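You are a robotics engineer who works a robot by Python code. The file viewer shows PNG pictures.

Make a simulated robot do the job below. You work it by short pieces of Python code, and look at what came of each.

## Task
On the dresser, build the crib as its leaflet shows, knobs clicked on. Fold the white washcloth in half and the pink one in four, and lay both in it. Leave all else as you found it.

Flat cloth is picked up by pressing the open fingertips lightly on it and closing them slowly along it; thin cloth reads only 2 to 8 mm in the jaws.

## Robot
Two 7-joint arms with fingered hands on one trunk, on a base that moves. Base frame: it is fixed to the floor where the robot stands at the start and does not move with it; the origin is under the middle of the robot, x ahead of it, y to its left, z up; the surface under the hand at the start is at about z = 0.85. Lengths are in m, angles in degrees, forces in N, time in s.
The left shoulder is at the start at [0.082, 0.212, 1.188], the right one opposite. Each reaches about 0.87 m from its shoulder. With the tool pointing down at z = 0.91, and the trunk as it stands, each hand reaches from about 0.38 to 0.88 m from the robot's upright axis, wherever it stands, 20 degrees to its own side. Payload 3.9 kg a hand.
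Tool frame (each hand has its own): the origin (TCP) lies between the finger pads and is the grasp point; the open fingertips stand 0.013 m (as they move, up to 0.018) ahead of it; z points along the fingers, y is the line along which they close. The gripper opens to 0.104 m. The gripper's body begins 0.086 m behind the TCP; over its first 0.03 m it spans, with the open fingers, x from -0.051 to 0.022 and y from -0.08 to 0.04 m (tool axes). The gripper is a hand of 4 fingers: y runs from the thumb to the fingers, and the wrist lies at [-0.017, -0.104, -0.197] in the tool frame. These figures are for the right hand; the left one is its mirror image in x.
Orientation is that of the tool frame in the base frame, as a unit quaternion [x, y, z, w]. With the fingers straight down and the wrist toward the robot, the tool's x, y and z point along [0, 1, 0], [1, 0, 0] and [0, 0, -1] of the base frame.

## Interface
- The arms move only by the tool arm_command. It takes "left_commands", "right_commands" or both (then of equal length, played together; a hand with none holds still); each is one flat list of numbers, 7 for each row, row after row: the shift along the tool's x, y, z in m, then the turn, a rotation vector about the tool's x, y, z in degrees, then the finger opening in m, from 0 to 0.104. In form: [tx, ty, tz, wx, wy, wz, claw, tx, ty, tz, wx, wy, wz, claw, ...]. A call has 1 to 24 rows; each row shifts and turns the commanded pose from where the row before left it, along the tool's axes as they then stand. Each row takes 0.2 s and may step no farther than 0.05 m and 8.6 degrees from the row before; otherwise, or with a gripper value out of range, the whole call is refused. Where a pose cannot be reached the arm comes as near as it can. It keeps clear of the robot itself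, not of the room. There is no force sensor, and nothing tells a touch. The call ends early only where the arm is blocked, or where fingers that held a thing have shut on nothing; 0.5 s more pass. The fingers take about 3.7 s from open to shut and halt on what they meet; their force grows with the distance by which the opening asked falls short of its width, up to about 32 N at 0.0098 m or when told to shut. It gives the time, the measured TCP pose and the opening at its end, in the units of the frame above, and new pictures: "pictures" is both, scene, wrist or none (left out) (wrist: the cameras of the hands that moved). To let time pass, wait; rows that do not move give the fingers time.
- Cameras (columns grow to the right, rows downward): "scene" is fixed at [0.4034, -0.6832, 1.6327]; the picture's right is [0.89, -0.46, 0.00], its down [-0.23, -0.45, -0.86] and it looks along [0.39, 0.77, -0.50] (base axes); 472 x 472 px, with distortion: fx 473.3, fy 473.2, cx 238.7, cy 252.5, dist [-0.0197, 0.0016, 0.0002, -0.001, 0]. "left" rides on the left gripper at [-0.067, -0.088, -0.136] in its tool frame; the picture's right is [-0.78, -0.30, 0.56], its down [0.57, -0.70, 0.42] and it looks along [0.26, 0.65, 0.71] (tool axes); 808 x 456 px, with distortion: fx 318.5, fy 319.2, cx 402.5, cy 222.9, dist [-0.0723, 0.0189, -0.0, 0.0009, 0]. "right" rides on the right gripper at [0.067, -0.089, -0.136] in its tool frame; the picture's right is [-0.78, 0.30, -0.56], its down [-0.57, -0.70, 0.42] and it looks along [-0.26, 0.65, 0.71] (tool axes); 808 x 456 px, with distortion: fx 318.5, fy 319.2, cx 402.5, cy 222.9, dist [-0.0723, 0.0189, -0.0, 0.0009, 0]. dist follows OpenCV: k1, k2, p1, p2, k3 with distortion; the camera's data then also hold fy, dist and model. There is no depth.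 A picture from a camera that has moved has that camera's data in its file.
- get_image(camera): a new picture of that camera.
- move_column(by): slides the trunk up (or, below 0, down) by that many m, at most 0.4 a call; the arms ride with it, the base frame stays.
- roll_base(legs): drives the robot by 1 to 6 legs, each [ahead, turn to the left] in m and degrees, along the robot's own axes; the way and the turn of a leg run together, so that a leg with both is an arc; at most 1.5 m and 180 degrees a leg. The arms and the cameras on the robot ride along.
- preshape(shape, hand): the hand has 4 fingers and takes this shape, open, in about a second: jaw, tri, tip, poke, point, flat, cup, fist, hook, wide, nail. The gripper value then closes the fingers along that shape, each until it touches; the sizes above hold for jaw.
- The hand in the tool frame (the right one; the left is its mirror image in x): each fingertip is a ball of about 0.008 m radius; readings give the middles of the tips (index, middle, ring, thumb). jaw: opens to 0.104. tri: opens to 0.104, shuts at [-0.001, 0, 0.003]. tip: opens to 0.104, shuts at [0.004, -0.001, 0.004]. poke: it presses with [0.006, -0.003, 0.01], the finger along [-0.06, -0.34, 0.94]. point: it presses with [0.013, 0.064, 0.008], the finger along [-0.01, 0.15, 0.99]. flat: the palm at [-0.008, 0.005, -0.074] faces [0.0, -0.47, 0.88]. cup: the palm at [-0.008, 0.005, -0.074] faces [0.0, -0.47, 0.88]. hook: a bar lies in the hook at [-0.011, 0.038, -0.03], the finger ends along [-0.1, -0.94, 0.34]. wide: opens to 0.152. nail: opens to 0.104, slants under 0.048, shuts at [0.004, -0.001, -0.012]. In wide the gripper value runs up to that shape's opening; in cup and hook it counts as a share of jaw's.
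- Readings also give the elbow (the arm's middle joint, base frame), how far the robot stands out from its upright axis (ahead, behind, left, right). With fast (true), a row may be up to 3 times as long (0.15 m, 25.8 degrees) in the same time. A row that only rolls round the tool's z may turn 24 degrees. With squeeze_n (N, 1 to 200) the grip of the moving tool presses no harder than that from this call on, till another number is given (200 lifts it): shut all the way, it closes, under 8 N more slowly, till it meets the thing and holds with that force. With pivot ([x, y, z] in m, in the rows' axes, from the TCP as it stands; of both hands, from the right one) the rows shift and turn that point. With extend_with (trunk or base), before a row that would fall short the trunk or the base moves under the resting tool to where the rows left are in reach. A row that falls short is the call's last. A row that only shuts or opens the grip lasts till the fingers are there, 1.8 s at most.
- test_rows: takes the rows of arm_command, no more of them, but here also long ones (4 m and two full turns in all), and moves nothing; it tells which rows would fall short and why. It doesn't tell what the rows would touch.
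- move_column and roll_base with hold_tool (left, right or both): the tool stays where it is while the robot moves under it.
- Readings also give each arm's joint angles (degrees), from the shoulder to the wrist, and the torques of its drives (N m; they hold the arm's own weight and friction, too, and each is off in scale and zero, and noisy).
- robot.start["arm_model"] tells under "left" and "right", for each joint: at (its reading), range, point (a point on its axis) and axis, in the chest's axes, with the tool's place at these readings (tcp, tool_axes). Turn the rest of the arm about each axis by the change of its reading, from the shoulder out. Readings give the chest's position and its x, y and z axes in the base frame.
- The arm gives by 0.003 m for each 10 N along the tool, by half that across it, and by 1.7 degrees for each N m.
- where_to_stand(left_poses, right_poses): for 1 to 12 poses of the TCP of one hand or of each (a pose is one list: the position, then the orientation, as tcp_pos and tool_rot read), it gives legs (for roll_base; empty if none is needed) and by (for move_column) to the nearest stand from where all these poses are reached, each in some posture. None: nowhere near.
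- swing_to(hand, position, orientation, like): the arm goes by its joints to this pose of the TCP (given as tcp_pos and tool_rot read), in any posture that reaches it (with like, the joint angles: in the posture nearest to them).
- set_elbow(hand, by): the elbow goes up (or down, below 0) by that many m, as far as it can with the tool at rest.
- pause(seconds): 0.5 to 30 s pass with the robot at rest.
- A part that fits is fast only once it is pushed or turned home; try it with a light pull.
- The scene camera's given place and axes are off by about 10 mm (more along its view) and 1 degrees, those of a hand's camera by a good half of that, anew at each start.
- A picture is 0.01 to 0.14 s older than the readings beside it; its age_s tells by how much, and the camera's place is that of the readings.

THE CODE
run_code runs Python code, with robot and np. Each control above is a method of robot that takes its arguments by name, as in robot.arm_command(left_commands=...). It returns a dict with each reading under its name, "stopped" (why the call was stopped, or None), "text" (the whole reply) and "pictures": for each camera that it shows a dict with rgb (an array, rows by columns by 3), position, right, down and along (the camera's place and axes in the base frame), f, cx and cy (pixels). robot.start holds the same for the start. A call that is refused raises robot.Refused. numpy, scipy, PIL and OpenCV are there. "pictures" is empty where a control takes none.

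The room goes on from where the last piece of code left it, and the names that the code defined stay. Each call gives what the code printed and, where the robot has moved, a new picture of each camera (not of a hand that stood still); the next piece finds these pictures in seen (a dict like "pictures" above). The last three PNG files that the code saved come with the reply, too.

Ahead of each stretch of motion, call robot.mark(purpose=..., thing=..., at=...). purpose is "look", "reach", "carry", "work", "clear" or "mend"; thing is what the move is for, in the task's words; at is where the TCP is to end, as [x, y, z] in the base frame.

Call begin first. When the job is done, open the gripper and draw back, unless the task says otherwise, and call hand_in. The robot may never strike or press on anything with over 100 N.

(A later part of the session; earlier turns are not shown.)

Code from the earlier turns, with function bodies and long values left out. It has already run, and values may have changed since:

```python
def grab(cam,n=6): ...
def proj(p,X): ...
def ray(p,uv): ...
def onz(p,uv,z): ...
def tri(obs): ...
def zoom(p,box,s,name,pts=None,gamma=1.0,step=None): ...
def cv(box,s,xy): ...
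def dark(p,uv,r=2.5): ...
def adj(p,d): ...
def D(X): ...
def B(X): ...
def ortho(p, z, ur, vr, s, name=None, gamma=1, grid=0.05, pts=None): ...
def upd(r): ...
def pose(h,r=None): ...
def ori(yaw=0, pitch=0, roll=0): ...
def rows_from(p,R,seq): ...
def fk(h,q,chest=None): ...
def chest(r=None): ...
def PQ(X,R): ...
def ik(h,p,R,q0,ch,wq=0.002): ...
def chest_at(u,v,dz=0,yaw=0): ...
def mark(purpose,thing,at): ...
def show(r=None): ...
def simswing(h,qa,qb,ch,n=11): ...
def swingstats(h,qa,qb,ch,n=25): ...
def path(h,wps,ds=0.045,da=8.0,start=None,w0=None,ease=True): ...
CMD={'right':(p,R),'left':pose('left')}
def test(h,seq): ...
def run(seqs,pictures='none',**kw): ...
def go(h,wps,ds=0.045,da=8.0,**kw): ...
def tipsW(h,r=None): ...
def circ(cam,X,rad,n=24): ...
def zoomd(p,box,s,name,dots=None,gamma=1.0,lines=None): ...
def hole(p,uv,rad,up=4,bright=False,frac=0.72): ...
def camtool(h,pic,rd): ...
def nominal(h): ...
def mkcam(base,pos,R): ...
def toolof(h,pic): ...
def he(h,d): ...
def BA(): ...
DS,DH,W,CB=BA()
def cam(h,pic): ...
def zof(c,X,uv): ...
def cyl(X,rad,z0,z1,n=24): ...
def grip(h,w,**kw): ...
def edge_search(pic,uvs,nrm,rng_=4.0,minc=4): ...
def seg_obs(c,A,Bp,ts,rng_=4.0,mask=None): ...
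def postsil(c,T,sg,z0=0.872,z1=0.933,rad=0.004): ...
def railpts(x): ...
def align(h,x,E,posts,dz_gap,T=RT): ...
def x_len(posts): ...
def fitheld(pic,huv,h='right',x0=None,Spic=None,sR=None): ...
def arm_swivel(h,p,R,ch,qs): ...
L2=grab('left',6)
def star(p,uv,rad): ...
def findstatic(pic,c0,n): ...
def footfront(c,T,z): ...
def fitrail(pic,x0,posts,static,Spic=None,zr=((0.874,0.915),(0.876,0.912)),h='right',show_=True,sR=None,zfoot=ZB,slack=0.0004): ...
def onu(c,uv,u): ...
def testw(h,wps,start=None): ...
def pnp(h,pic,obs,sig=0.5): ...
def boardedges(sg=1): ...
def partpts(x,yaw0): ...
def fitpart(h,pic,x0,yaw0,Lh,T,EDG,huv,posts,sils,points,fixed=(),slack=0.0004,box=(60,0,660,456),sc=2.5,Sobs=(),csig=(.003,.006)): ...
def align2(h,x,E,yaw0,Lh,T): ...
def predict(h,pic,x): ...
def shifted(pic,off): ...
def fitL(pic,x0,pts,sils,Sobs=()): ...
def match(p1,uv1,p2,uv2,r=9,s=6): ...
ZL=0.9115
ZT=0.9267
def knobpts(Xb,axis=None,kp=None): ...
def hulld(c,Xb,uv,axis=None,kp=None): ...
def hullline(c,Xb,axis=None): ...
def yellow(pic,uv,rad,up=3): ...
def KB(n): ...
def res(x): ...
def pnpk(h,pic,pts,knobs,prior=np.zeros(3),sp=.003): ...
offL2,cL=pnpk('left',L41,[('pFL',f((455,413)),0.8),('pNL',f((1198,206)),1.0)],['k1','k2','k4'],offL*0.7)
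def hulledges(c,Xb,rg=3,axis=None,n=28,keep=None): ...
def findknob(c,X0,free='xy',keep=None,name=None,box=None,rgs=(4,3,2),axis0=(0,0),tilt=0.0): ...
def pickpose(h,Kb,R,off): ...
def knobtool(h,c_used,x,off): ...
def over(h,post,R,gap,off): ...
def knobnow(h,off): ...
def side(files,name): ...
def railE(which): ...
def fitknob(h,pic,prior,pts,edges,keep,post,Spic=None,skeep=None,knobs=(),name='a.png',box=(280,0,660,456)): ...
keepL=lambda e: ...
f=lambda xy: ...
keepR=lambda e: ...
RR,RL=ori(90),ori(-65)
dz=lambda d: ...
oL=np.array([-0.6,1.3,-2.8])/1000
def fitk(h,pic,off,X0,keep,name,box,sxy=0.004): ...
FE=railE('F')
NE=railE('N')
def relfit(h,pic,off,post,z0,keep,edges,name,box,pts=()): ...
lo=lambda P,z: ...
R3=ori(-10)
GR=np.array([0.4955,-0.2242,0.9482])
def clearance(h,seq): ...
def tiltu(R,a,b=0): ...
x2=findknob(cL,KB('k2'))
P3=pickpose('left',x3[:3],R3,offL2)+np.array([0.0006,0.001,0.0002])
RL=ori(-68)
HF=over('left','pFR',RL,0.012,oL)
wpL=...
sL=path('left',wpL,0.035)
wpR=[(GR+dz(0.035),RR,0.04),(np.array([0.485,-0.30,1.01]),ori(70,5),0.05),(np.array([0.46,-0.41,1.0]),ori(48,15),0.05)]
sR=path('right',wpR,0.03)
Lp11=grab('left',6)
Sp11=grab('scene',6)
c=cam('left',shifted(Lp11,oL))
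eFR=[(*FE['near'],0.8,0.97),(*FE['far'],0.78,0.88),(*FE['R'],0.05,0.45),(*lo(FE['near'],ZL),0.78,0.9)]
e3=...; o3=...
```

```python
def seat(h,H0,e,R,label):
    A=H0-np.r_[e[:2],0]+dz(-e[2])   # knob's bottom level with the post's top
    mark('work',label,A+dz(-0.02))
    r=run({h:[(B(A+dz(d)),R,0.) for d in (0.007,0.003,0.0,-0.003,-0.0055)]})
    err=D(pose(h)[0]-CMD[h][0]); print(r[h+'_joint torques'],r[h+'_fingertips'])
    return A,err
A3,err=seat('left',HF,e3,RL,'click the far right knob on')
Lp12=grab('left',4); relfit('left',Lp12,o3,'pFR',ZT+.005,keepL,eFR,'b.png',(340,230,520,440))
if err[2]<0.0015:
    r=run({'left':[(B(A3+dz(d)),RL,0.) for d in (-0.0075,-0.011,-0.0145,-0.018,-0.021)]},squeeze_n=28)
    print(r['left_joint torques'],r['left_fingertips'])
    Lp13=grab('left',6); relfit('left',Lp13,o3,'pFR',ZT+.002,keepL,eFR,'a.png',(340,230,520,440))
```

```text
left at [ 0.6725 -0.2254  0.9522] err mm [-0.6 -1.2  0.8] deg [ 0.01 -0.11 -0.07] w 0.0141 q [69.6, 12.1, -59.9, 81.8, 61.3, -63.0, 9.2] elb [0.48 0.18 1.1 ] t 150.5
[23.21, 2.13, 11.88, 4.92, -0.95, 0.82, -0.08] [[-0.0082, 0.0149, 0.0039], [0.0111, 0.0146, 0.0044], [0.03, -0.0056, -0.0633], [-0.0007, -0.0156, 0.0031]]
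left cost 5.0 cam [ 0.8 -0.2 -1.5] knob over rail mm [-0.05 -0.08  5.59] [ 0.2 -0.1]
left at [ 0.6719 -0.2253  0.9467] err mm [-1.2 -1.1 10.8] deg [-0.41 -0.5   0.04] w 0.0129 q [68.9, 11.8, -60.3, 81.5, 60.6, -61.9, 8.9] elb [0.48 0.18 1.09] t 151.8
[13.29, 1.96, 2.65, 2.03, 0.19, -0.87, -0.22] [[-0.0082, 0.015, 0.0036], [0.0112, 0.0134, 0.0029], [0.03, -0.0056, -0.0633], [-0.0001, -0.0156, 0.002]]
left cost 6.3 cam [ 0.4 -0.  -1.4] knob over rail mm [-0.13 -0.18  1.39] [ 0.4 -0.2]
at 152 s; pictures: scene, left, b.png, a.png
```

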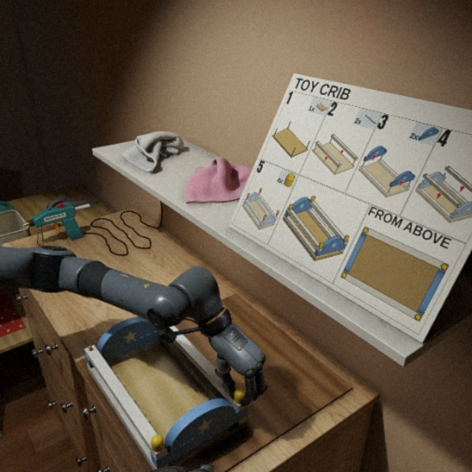

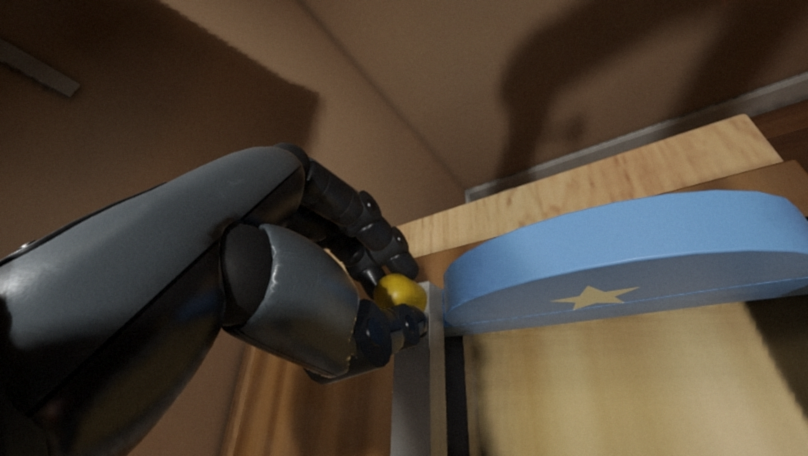

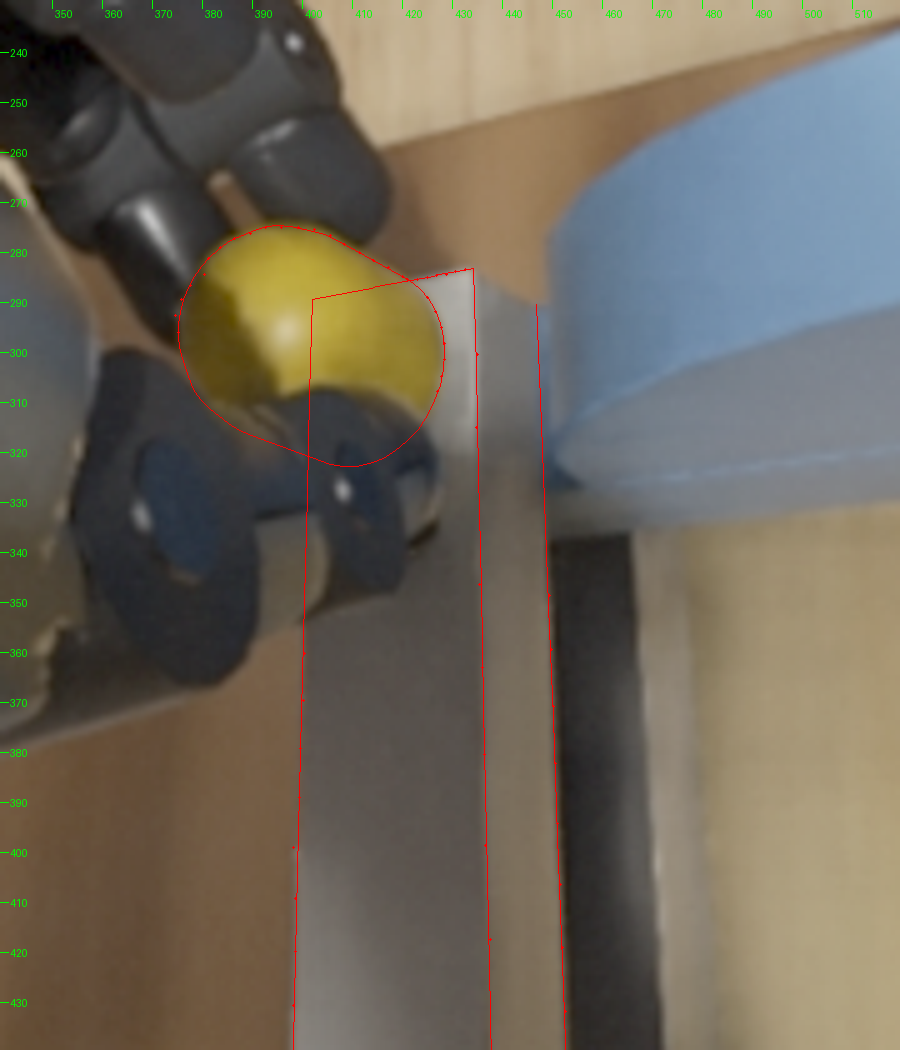

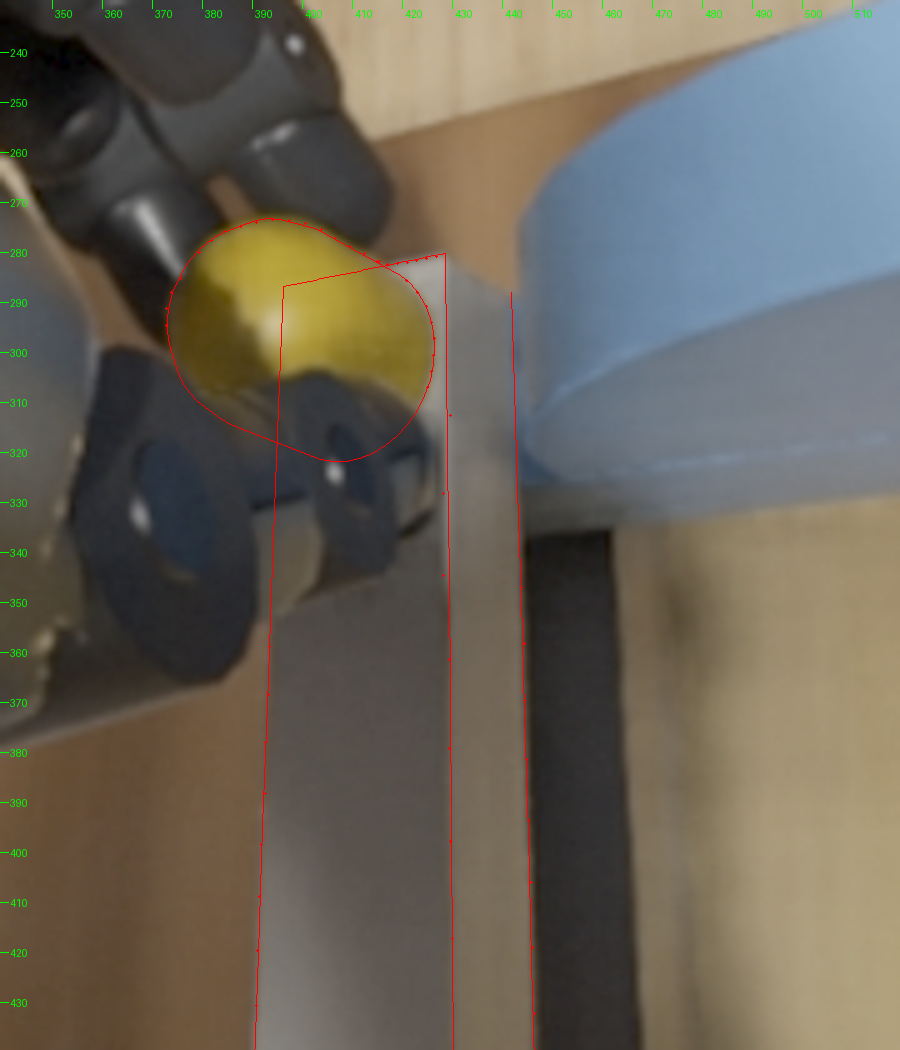

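```python
def pulltest(h,A,R,label,z0=-0.0105):
    mark('work',label,A+dz(z0+0.0055))
    r=run({h:[(B(A+dz(d)),R,0.) for d in (z0-0.005,z0)]}); print(r[h+'_joint torques'])
    r=run({h:[(B(A+dz(z0+d)),R,0.) for d in (0,0.002,0.004,0.0055)]},squeeze_n=2.5); print(r[h+'_joint torques'],r[h+'_fingertips'])
pulltest('left',A3,RL,'light pull on the far right knob')
Lp14=grab('left',6); relfit('left',Lp14,o3,'pFR',ZT+.002,keepL,eFR,'a.png',(340,230,520,440))
R2=ori(-45)
P2=pickpose('left',x2[:3],R2,offL2)+np.array([0.0006,0.001,0.0002]); print(P2)
A_=A3+dz(-0.005)
wpL=[(A_+np.array([0.034,0.014,0.004]),tiltu(RL,7),0.038),(np.array([0.755,-0.16,0.93]),tiltu(ori(-60),11),0.036),(np.array([0.79,-0.02,0.912]),tiltu(ori(-50),6),0.034),(P2+np.array([-0.004,-0.02,0.028]),R2,0.034),(P2+dz(0.024),R2,0.034)]
sL=path('left',wpL,0.04,w0=0.038); print(len(sL),test('left',sL),[float(clearance('left',[s])) for s in sL])
print([D(s[0]).round(3).tolist() for s in sL])
```

```text
left at [ 0.6722 -0.2254  0.9477] err mm [-0.9 -1.2  1.3] deg [0.   0.   0.04] w 0.0123 q [69.2, 11.9, -60.1, 81.5, 61.1, -62.6, 8.9] elb [0.48 0.18 1.1 ] t 152.4
[23.68, 3.46, 11.84, 4.78, -1.21, 1.14, -0.11]
left at [ 0.6727 -0.2259  0.9513] err mm [-0.4 -1.7 -0.6] deg [0.11 0.01 0.04] w 0.0129 q [69.4, 11.9, -59.8, 81.7, 61.2, -63.0, 9.1] elb [0.48 0.18 1.1 ] t 153.6
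[26.76, 2.38, 13.84, 5.99, -1.06, 1.24, -0.01] [[-0.0075, 0.0151, 0.0041], [0.0109, 0.0146, 0.0036], [0.0299, -0.0051, -0.0633], [-0.0008, -0.0164, 0.0032]]
left cost 6.3 cam [ 0.4  0.1 -1. ] knob over rail mm [-0.08 -0.11  1.48] [ 0.2 -0.1]
[0.82578642 0.12782443 0.87681251]
11 every row is in reach [0.022, 0.024, 0.036, 0.034, 0.033, 0.032, 0.031, 0.028, 0.027, 0.028, 0.032]
[[0.707, -0.21, 0.956], [0.736, -0.188, 0.945], [0.755, -0.16, 0.93], [0.765, -0.127, 0.924], [0.774, -0.09, 0.919], [0.782, -0.053, 0.915], [0.791, -0.016, 0.912], [0.8, 0.02, 0.91], [0.81, 0.056, 0.908], [0.818, 0.092, 0.906], [0.826, 0.128, 0.901]]
at 154 s; pictures: scene, left, a.png
```

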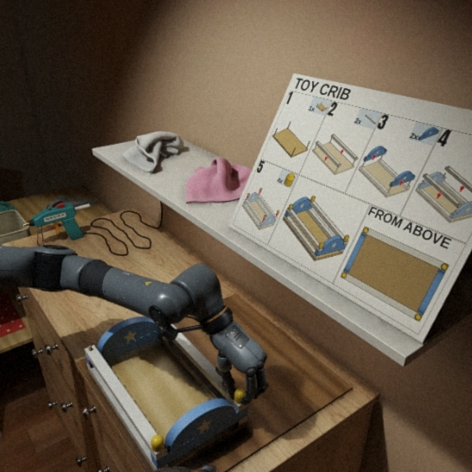

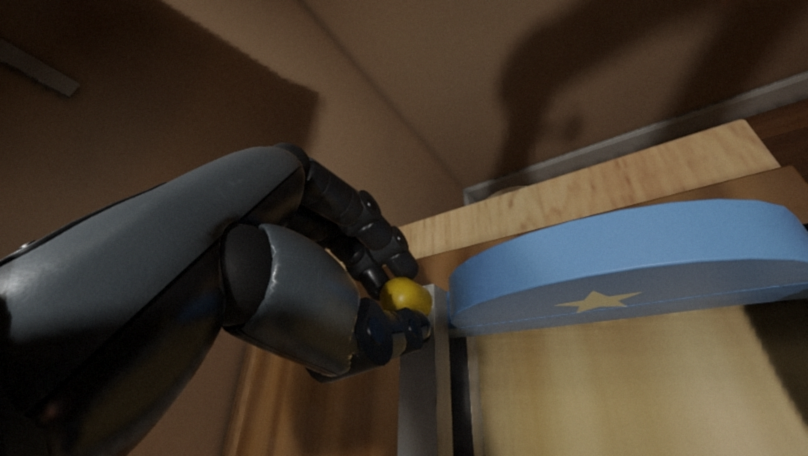

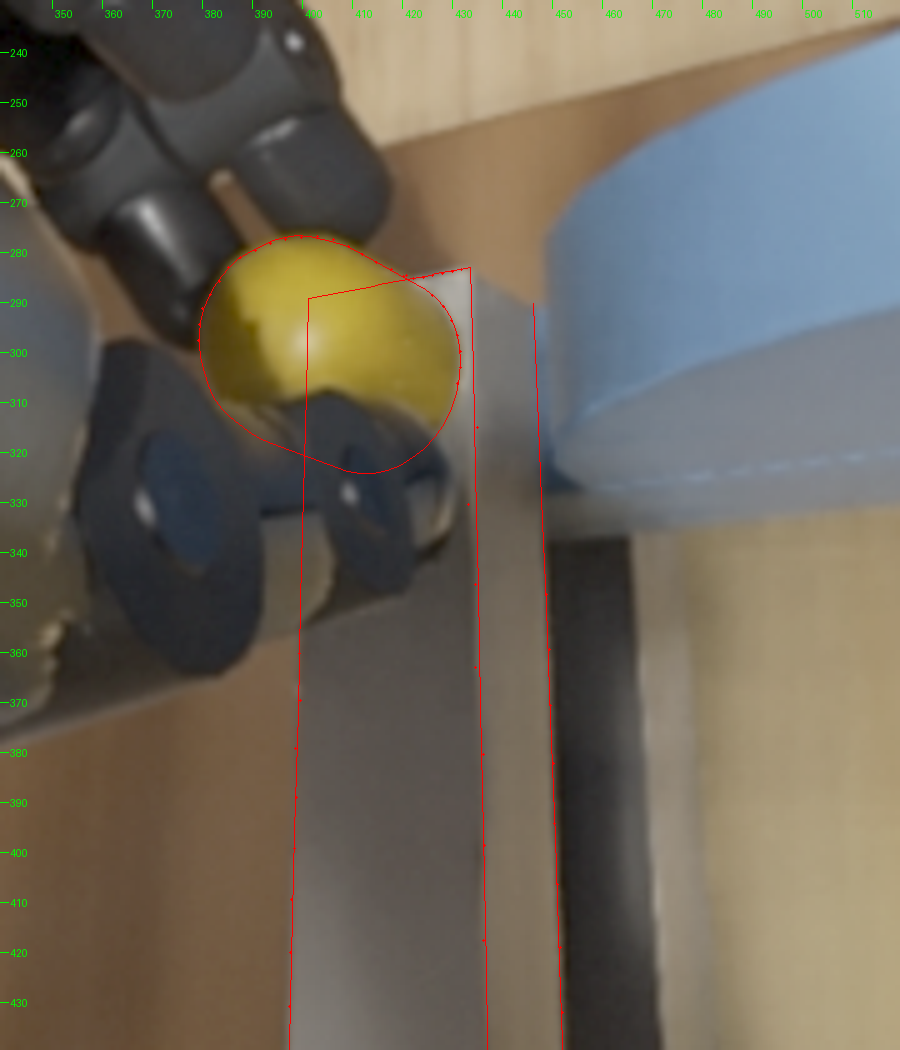

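```python
mark('reach','last knob',P2)
r=grip('left',0.038)
r=run({'left':path('left',wpL,0.04)})
Lp15=grab('left',6); cL=cam('left',shifted(Lp15,offL2))
x2=findknob(cL,x2[:3],name='c.png',box=(350,260,500,400))
```

```text
left at [ 0.6724 -0.2257  0.9523] err mm [-0.7 -1.5  0.4] deg [0.   0.   0.04] w 0.0348 q [69.5, 11.9, -59.8, 81.7, 61.2, -63.1, 9.1] elb [0.48 0.18 1.1 ] t 155.1
left at [0.8243 0.1267 0.9008] err mm [-1.5 -1.1 -0. ] deg [-0.32  0.26  0.16] w 0.0321 q [55.3, 43.8, -48.8, 78.5, 73.2, -56.8, -7.9] elb [0.44 0.35 1.09] t 157.9
knob [0.8257 0.1297 0.8567] tilt [-0. -0.] n 36 rms 0.45
at 158 s; pictures: scene, left, c.png
```

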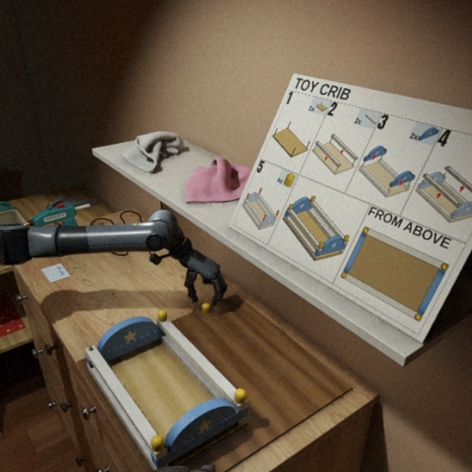

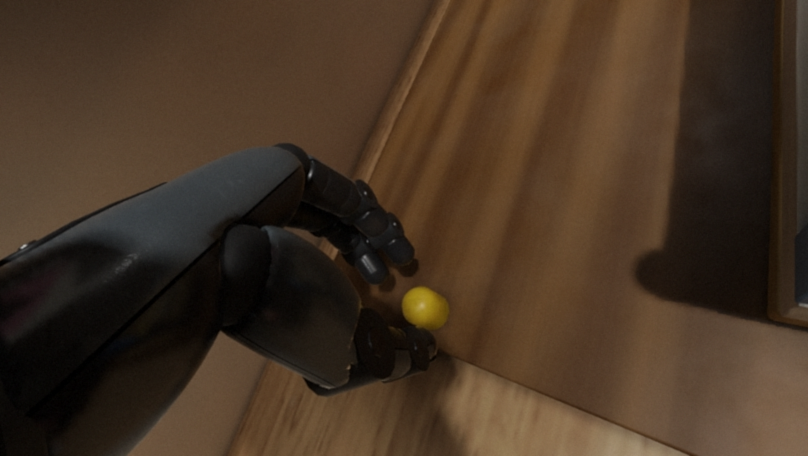

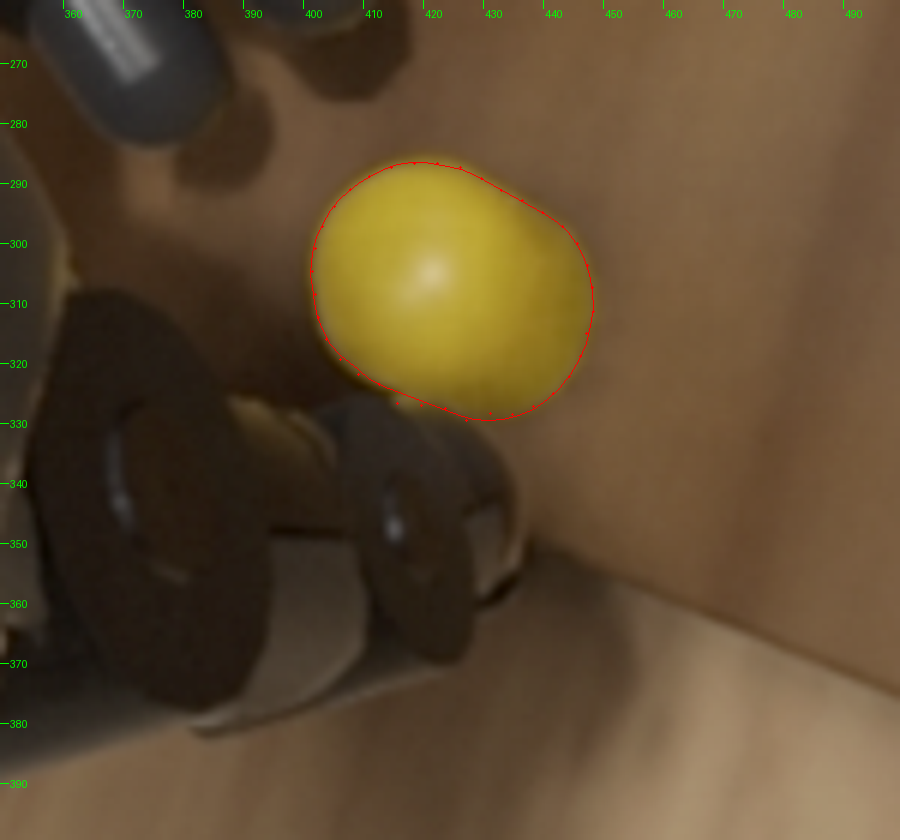

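```python
P2=pickpose('left',x2[:3],R2,offL2)+np.array([0.001,0.0011,0.0]); print(P2)
r=go('left',[(P2+dz(0.01),R2,0.034),(P2,R2,0.034)],0.01)
r=grip('left',0.0,squeeze_n=12); print(r['left_fingertips'])
Lp16=grab('left',6); cL=cam('left',shifted(Lp16,offL2))
x2=findknob(cL,x2[:3],keep=keepL,name='c.png',box=(330,230,480,400),tilt=0.03); knobtool('left',None,x2,offL2)
RL=ori(-90)
HN=over('left','pNL',RL,0.012,np.array([-0.0012,0.001,-0.003]))+np.array([0.0007,0.001,0]); print(HN)
wpL=[(P2+np.array([-0.006,0.003,0.022]),R2,0),(np.array([0.75,0.155,0.915]),ori(-55),0),(np.array([0.66,0.16,0.96]),ori(-70),0),(np.array([0.56,0.135,0.992]),ori(-85),0),(HN+np.array([0.004,0.008,0.012]),RL,0),(HN,RL,0)]
sL=path('left',wpL,0.04); print(len(sL),test('left',sL),[float(clearance('left',[s])) for s in sL])
print([D(s[0]).round(3).tolist() for s in sL])
```

```text
[0.82549521 0.12785853 0.87661249]
left at [0.8244 0.1266 0.8765] err mm [-1.1 -1.2 -0.1] deg [-0.29  0.15  0.16] w 0.0321 q [54.0, 42.3, -49.6, 76.7, 72.2, -54.7, -9.1] elb [0.44 0.35 1.08] t 158.9
left at [0.8242 0.1269 0.8766] err mm [-1.3 -1.  -0. ] deg [-0.29  0.15  0.16] w 0.0141 q [53.9, 42.4, -49.5, 76.8, 72.2, -54.7, -9.0] elb [0.44 0.35 1.08] t 160.4
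[[-0.0079, 0.0147, 0.0036], [0.011, 0.0153, 0.0039], [0.0304, -0.0072, -0.0602], [-0.0002, -0.0151, 0.0033]]
knob [0.8261 0.1299 0.8567] tilt [0.1 0.4] n 20 rms 0.23
left knob in tool [0.0016 0.0016 0.0162] [-0.003  0.008 -1.   ]
[0.49609439 0.08649794 0.96868165]
10 every row is in reach [0.029, 0.025, 0.027, 0.026, 0.033, 0.052, 0.077, 0.103, 0.135, 0.153]
[[0.81, 0.135, 0.904], [0.77, 0.15, 0.911], [0.732, 0.158, 0.922], [0.697, 0.16, 0.941], [0.661, 0.16, 0.959], [0.625, 0.156, 0.975], [0.587, 0.145, 0.988], [0.552, 0.131, 0.992], [0.515, 0.109, 0.987], [0.496, 0.086, 0.969]]
at 160 s; pictures: scene, left, c.png
```

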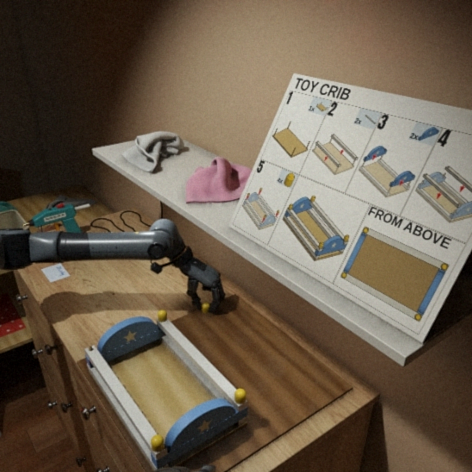

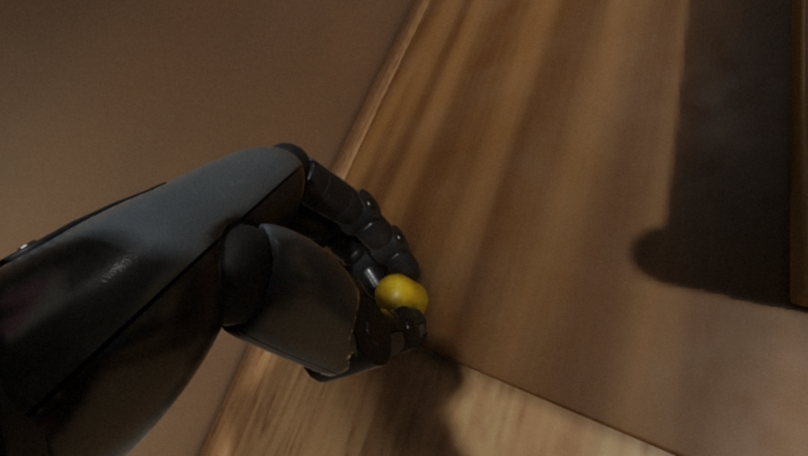

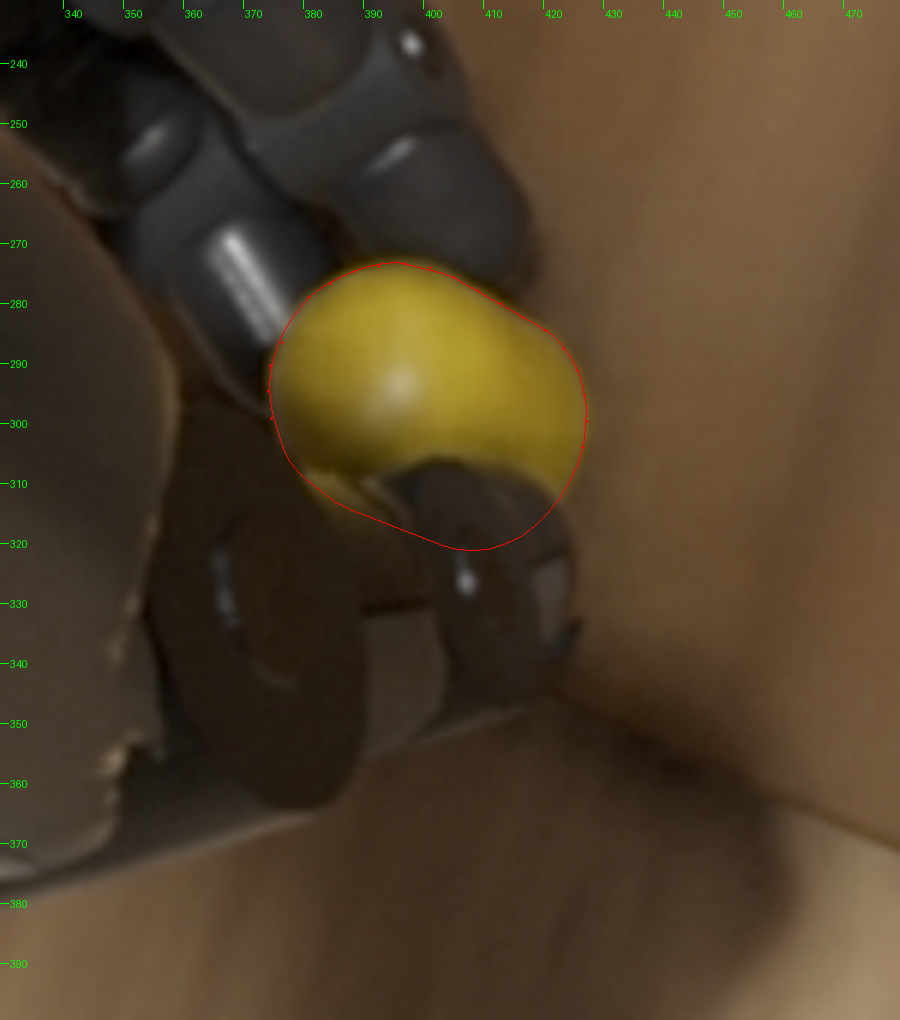

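```python
mark('carry','last knob to the near left post',HN)
r=run({'left':sL})
Lp17=grab('left',6); Sp17=grab('scene',6)
zoom(Sp17,(40,280,240,472),5,'c.png',gamma=.7)
c=cam('left',shifted(Lp17,o3)); zoomd(Lp17,(340,200,520,400),5.5,'a.png',dots=[proj(c,W['pNL'])[0],proj(c,NE['hL'])[0]],lines=[hullline(c,knobnow('left',o3)[0])]+[proj(c,np.linspace(*NE[k],30)) for k in ('near','far','L')],gamma=.7)
```

```text
left at [0.4958 0.0858 0.9684] err mm [-0.3 -0.7 -0.3] deg [-0.47 -0.07  0.21] w 0.0129 q [32.0, 76.8, -30.9, 143.8, 98.5, -62.2, -23.3] elb [0.31 0.48 1.14] t 163.6
at 164 s; pictures: scene, left, c.png, a.png
```

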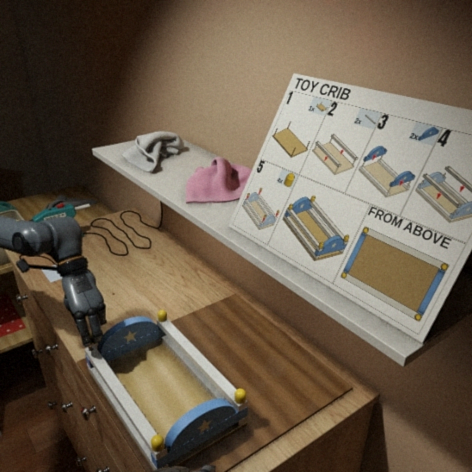

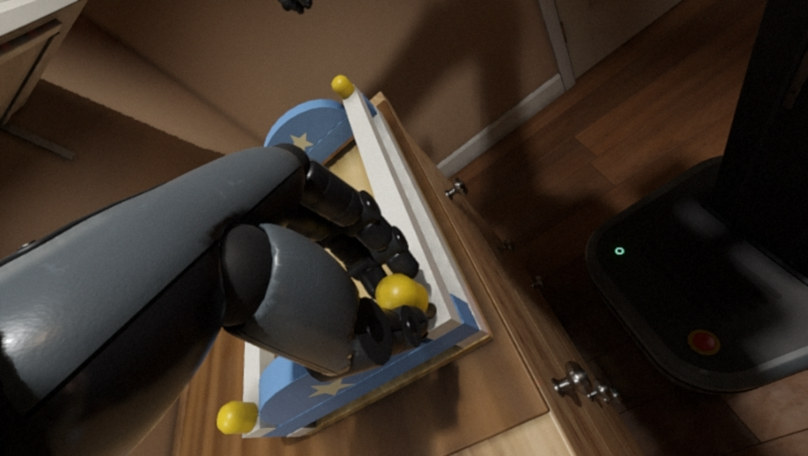

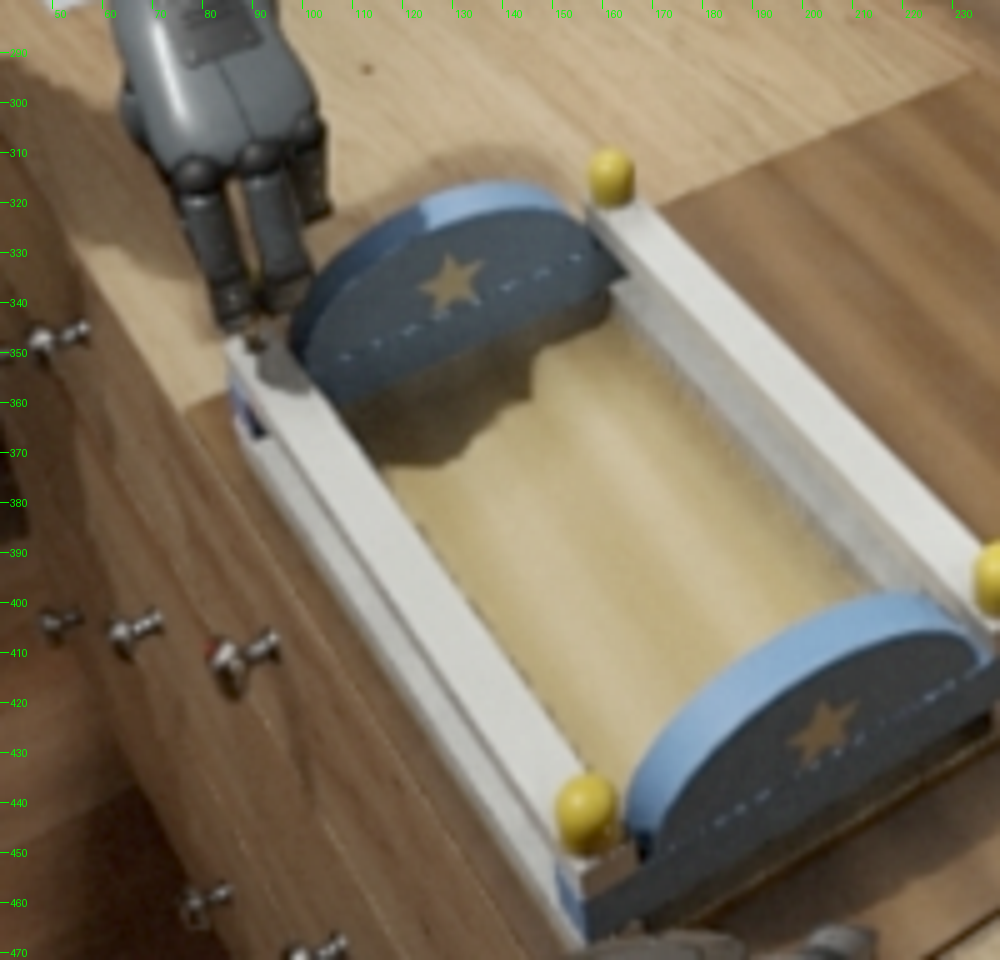

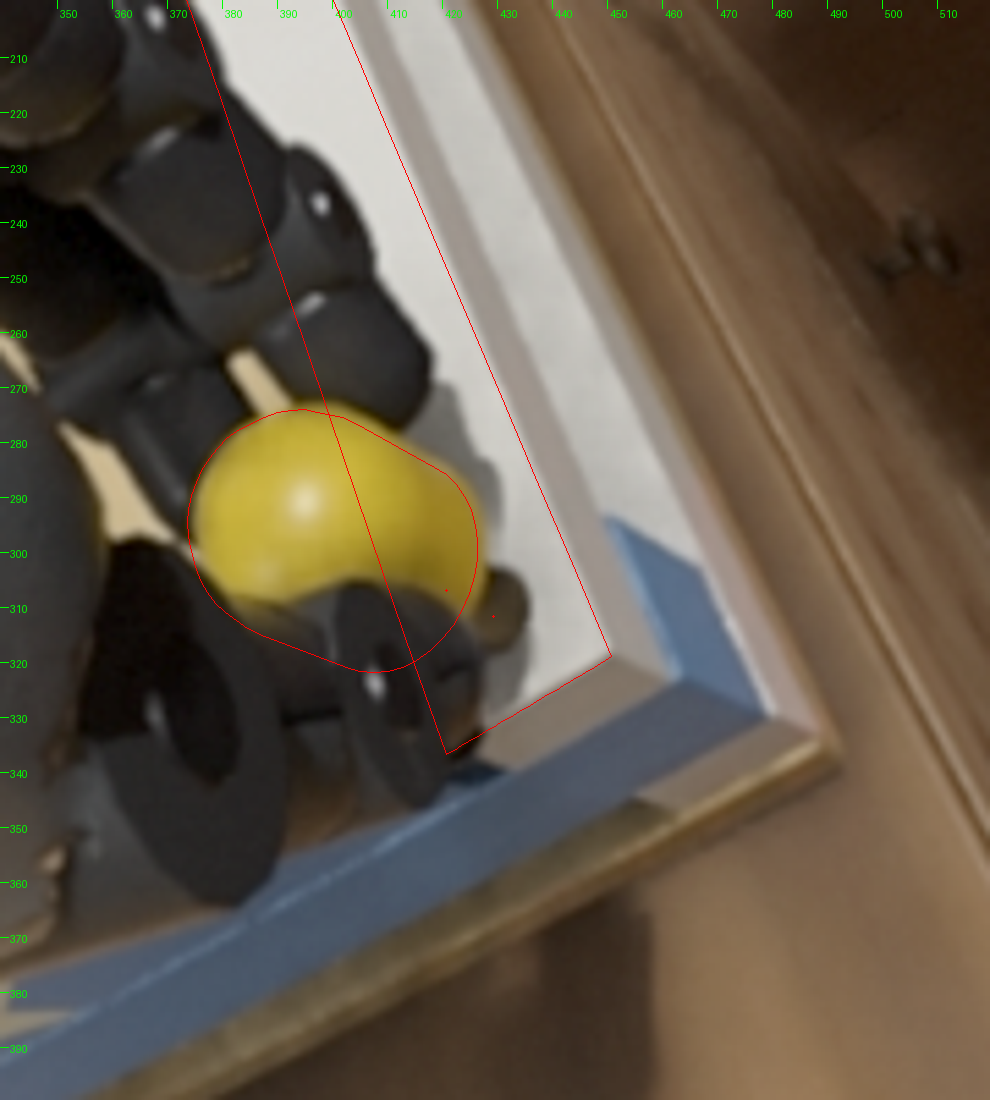

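```python
eNL=[(*NE['near'],0.01,0.2),(*NE['near'],0.2,0.85),(*NE['L'],0.05,0.55),(*lo(NE['near'],ZL),0.1,0.8),(*NE['far'],0.45,0.85)]
KB0=KB
def KB(n):
    if n in ('FL','FR','NL','NR'): return np.r_[W['p'+n][:2],ZT+0.0015]
    return KB0(n)
e4,o4=fitknob('left',Lp17,o3,[(NE['hL'],np.array([428.2,310.5]),1.0)],eNL,keepL,'pNL',None,None,knobs=('FL','NR'),name='a.png',box=(200,50,560,456))
```

```text
left cost 6.5 off [-1.4  1.8 -2.3] inhand [-0.9  0.1 -0.1] tilt [ 0.4 -0.5] pts [[1.3, 0.2]] scene n 0
   knob-post mm [-0.64  1.04 12.33]
at 164 s; pictures: a.png
```

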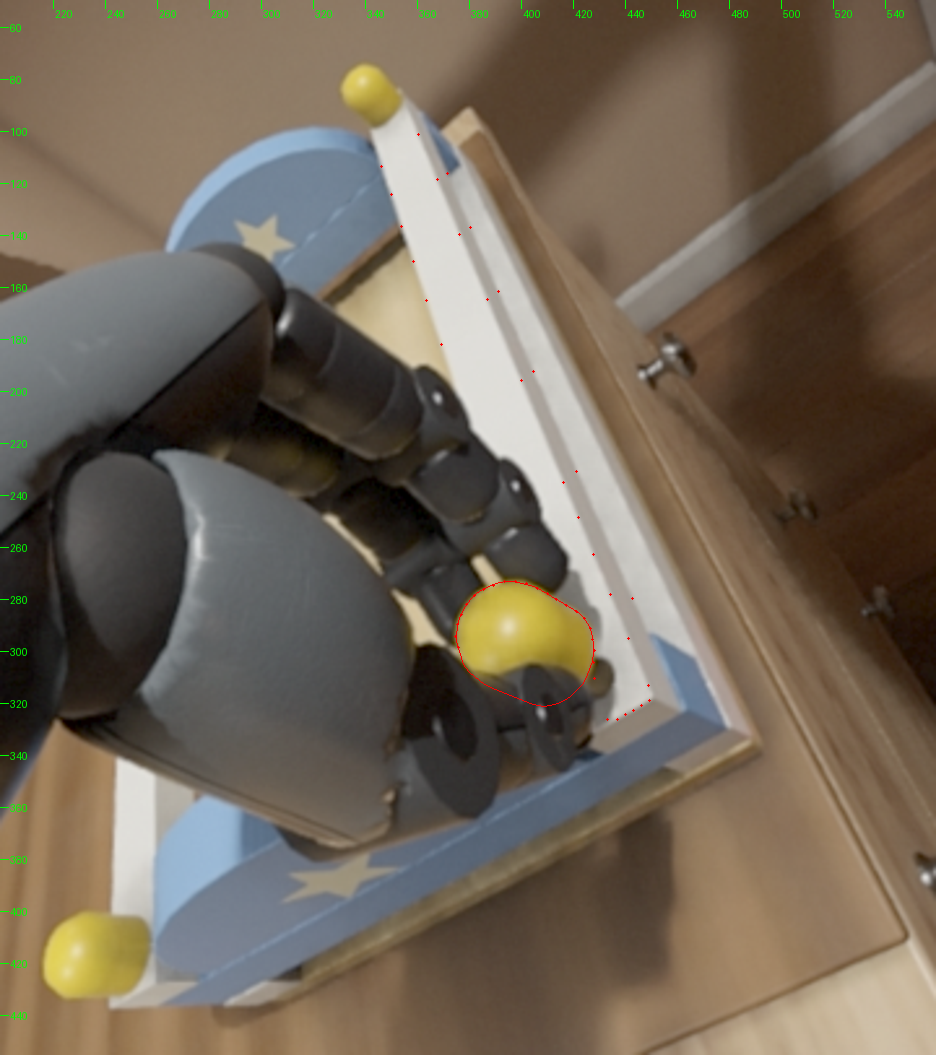

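```python
A4,err=seat('left',HN,e4,RL,'click the near left knob on')
Lp18=grab('left',4); relfit('left',Lp18,o4,'pNL',ZT+.005,keepL,eNL,'b.png',(340,200,520,400))
if err[2]<0.0015:
    r=run({'left':[(B(A4+dz(d)),RL,0.) for d in (-0.0075,-0.0105,-0.0135,-0.016,-0.018)]},squeeze_n=28)
    print(r['left_joint torques'],r['left_fingertips'])
    Lp19=grab('left',6); relfit('left',Lp19,o4,'pNL',ZT+.002,keepL,eNL,'a.png',(340,200,520,400))
```

```text
left at [0.4966 0.0847 0.9499] err mm [-0.1 -0.8 -1. ] deg [-0.34  0.03  0.32] w 0.0129 q [30.7, 75.6, -33.7, 143.2, 95.0, -61.1, -23.9] elb [0.31 0.48 1.13] t 165.1
[12.94, 8.2, 10.58, 2.97, -0.56, 0.86, -0.07] [[-0.0079, 0.0147, 0.0036], [0.0114, 0.0143, 0.0039], [0.0307, -0.0043, -0.0637], [-0.0013, -0.0154, 0.0027]]
left cost 19.1 cam [-0.5 -0.6 -1.3] knob over rail mm [-0.14 -0.04  4.38] [ 0.5 -0.4]
left at [0.4957 0.0847 0.9443] err mm [-1.  -0.7  5.9] deg [-0.38 -0.43  0.32] w 0.012 q [30.2, 75.3, -34.6, 143.0, 93.5, -60.6, -24.2] elb [0.31 0.48 1.13] t 166.4
[7.59, 9.51, 4.06, 1.58, -0.72, 0.01, -0.29] [[-0.0081, 0.0148, 0.0033], [0.0118, 0.013, 0.0034], [0.0307, -0.0043, -0.0637], [0.0, -0.0142, 0.0028]]
left cost 12.9 cam [-0.1 -0.6 -1.2] knob over rail mm [0.12 0.09 1.04] [-0.1 -0.1]
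at 166 s; pictures: scene, left, b.png, a.png
```

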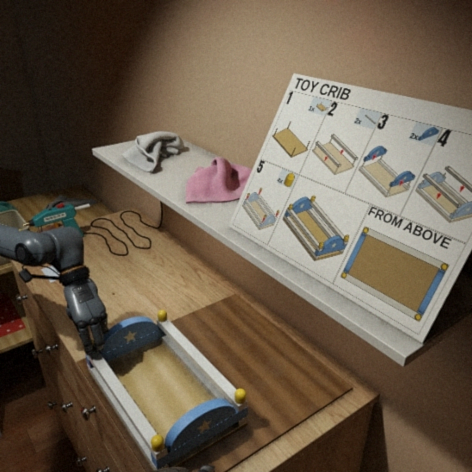

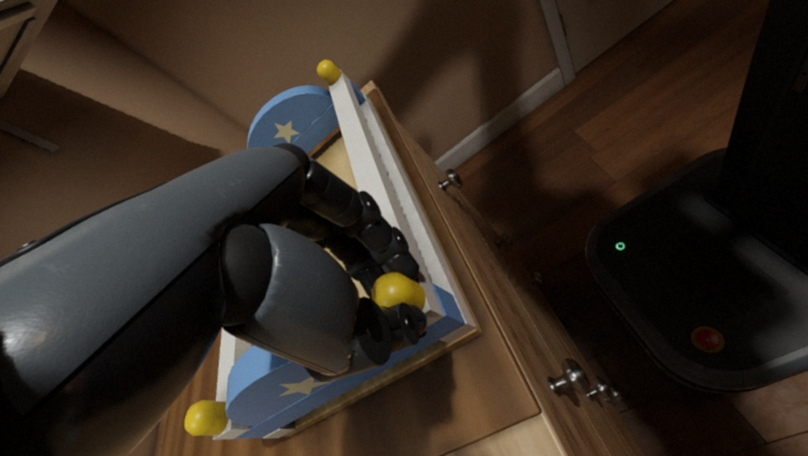

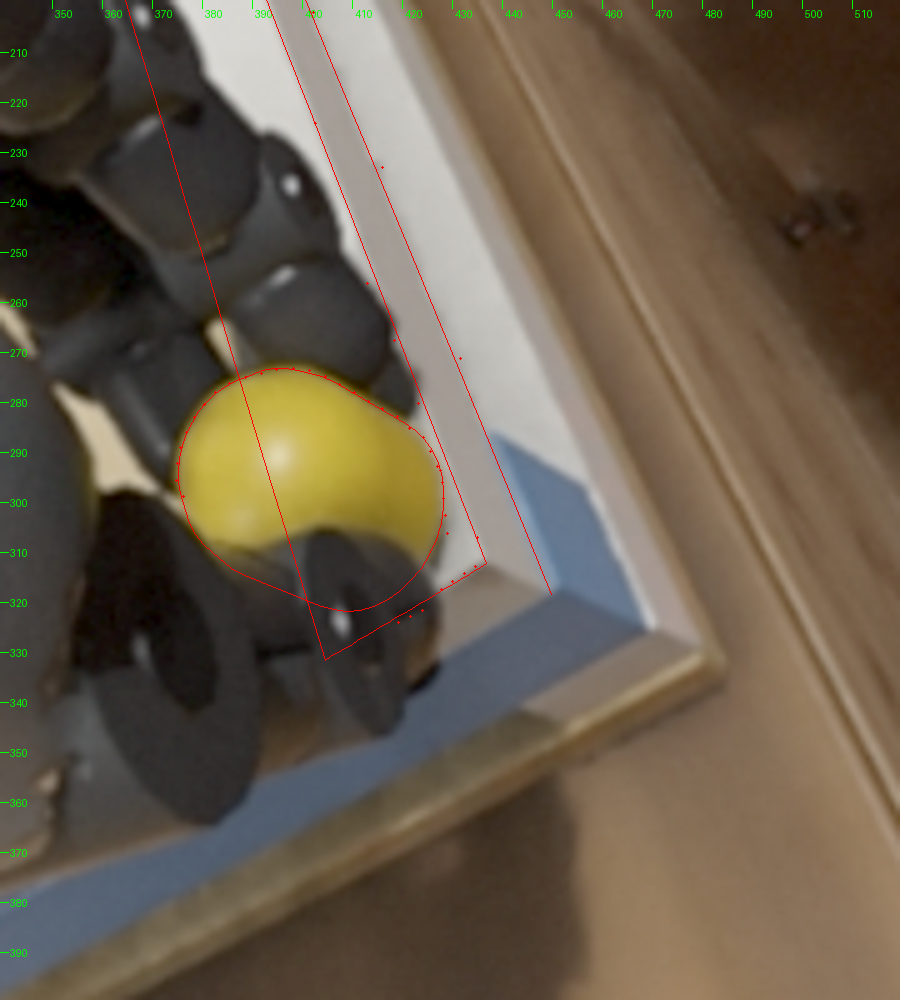

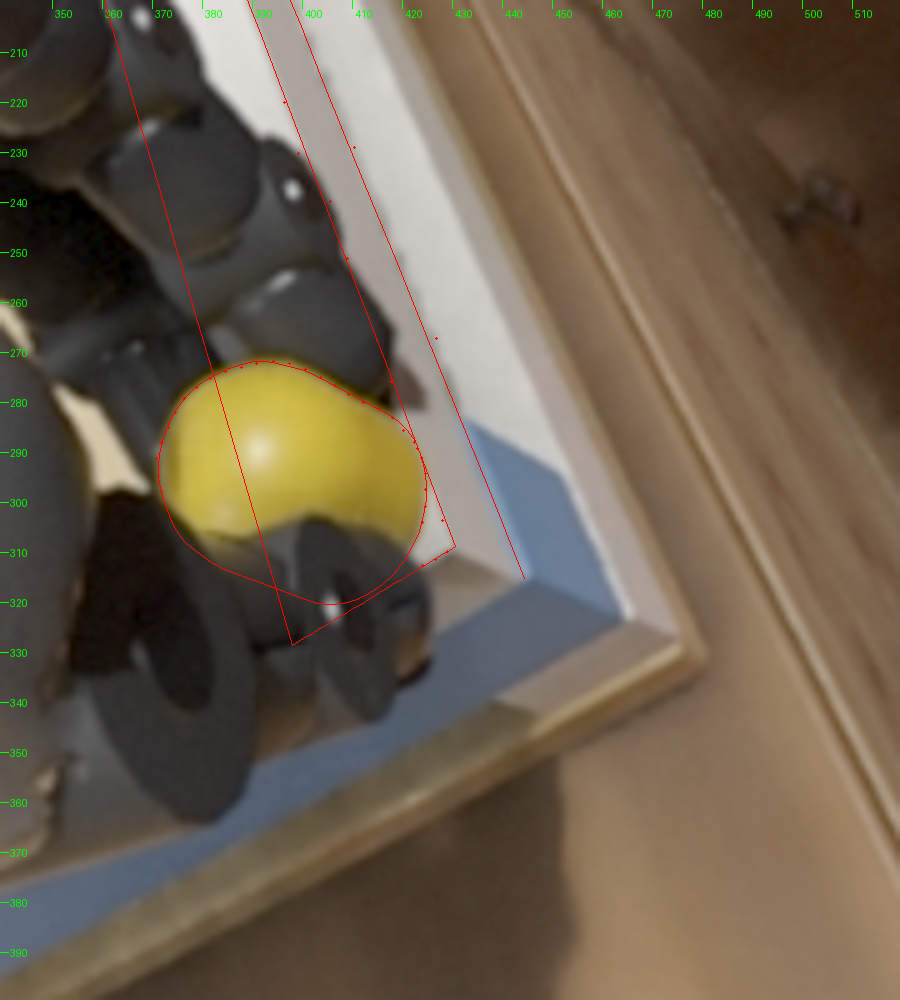

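```python
pulltest('left',A4,RL,'light pull on the near left knob',z0=-0.011)
Lp20=grab('left',6); relfit('left',Lp20,o4,'pNL',ZT+.002,keepL,eNL,'a.png',(340,200,520,400))
Sp20=grab('scene',12); zoom(Sp20,(100,110,270,230),7,'b.png',gamma=.8)
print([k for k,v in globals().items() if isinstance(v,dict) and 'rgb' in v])
zoom(L2,(0,0,808,456),1.6,'c.png',gamma=.8)
```

```text
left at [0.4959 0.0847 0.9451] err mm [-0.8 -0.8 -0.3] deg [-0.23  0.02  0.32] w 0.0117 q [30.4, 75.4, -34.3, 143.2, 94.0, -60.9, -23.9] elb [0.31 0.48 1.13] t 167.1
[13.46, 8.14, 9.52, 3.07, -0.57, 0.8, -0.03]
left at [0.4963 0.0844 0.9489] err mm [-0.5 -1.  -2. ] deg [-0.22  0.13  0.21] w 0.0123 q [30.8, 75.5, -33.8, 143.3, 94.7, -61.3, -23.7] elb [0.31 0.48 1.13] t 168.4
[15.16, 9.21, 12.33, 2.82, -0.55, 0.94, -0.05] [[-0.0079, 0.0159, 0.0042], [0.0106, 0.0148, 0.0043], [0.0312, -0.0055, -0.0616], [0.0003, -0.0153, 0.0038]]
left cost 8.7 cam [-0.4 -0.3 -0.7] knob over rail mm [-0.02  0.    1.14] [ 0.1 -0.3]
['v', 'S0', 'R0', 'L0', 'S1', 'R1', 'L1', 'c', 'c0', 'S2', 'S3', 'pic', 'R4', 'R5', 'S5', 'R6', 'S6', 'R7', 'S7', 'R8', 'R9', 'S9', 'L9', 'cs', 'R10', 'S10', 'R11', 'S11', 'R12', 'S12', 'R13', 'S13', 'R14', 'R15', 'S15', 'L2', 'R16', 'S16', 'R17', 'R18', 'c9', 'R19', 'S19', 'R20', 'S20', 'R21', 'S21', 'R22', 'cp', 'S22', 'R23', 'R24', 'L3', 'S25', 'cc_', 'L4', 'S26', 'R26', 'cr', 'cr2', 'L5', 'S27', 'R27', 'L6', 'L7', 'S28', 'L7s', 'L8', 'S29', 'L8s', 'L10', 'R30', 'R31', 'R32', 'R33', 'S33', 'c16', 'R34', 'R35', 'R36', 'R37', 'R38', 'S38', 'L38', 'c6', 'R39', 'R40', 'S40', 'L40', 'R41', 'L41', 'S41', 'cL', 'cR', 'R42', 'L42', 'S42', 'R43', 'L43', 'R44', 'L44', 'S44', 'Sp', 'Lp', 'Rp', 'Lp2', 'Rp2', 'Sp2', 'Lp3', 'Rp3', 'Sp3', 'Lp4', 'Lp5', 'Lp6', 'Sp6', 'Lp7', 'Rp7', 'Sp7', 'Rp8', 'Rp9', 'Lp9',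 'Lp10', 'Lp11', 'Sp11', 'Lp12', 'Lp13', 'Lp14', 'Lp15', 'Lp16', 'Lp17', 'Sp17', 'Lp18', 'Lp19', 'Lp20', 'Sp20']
at 168 s; pictures: scene, left, a.png, b.png, c.png
```

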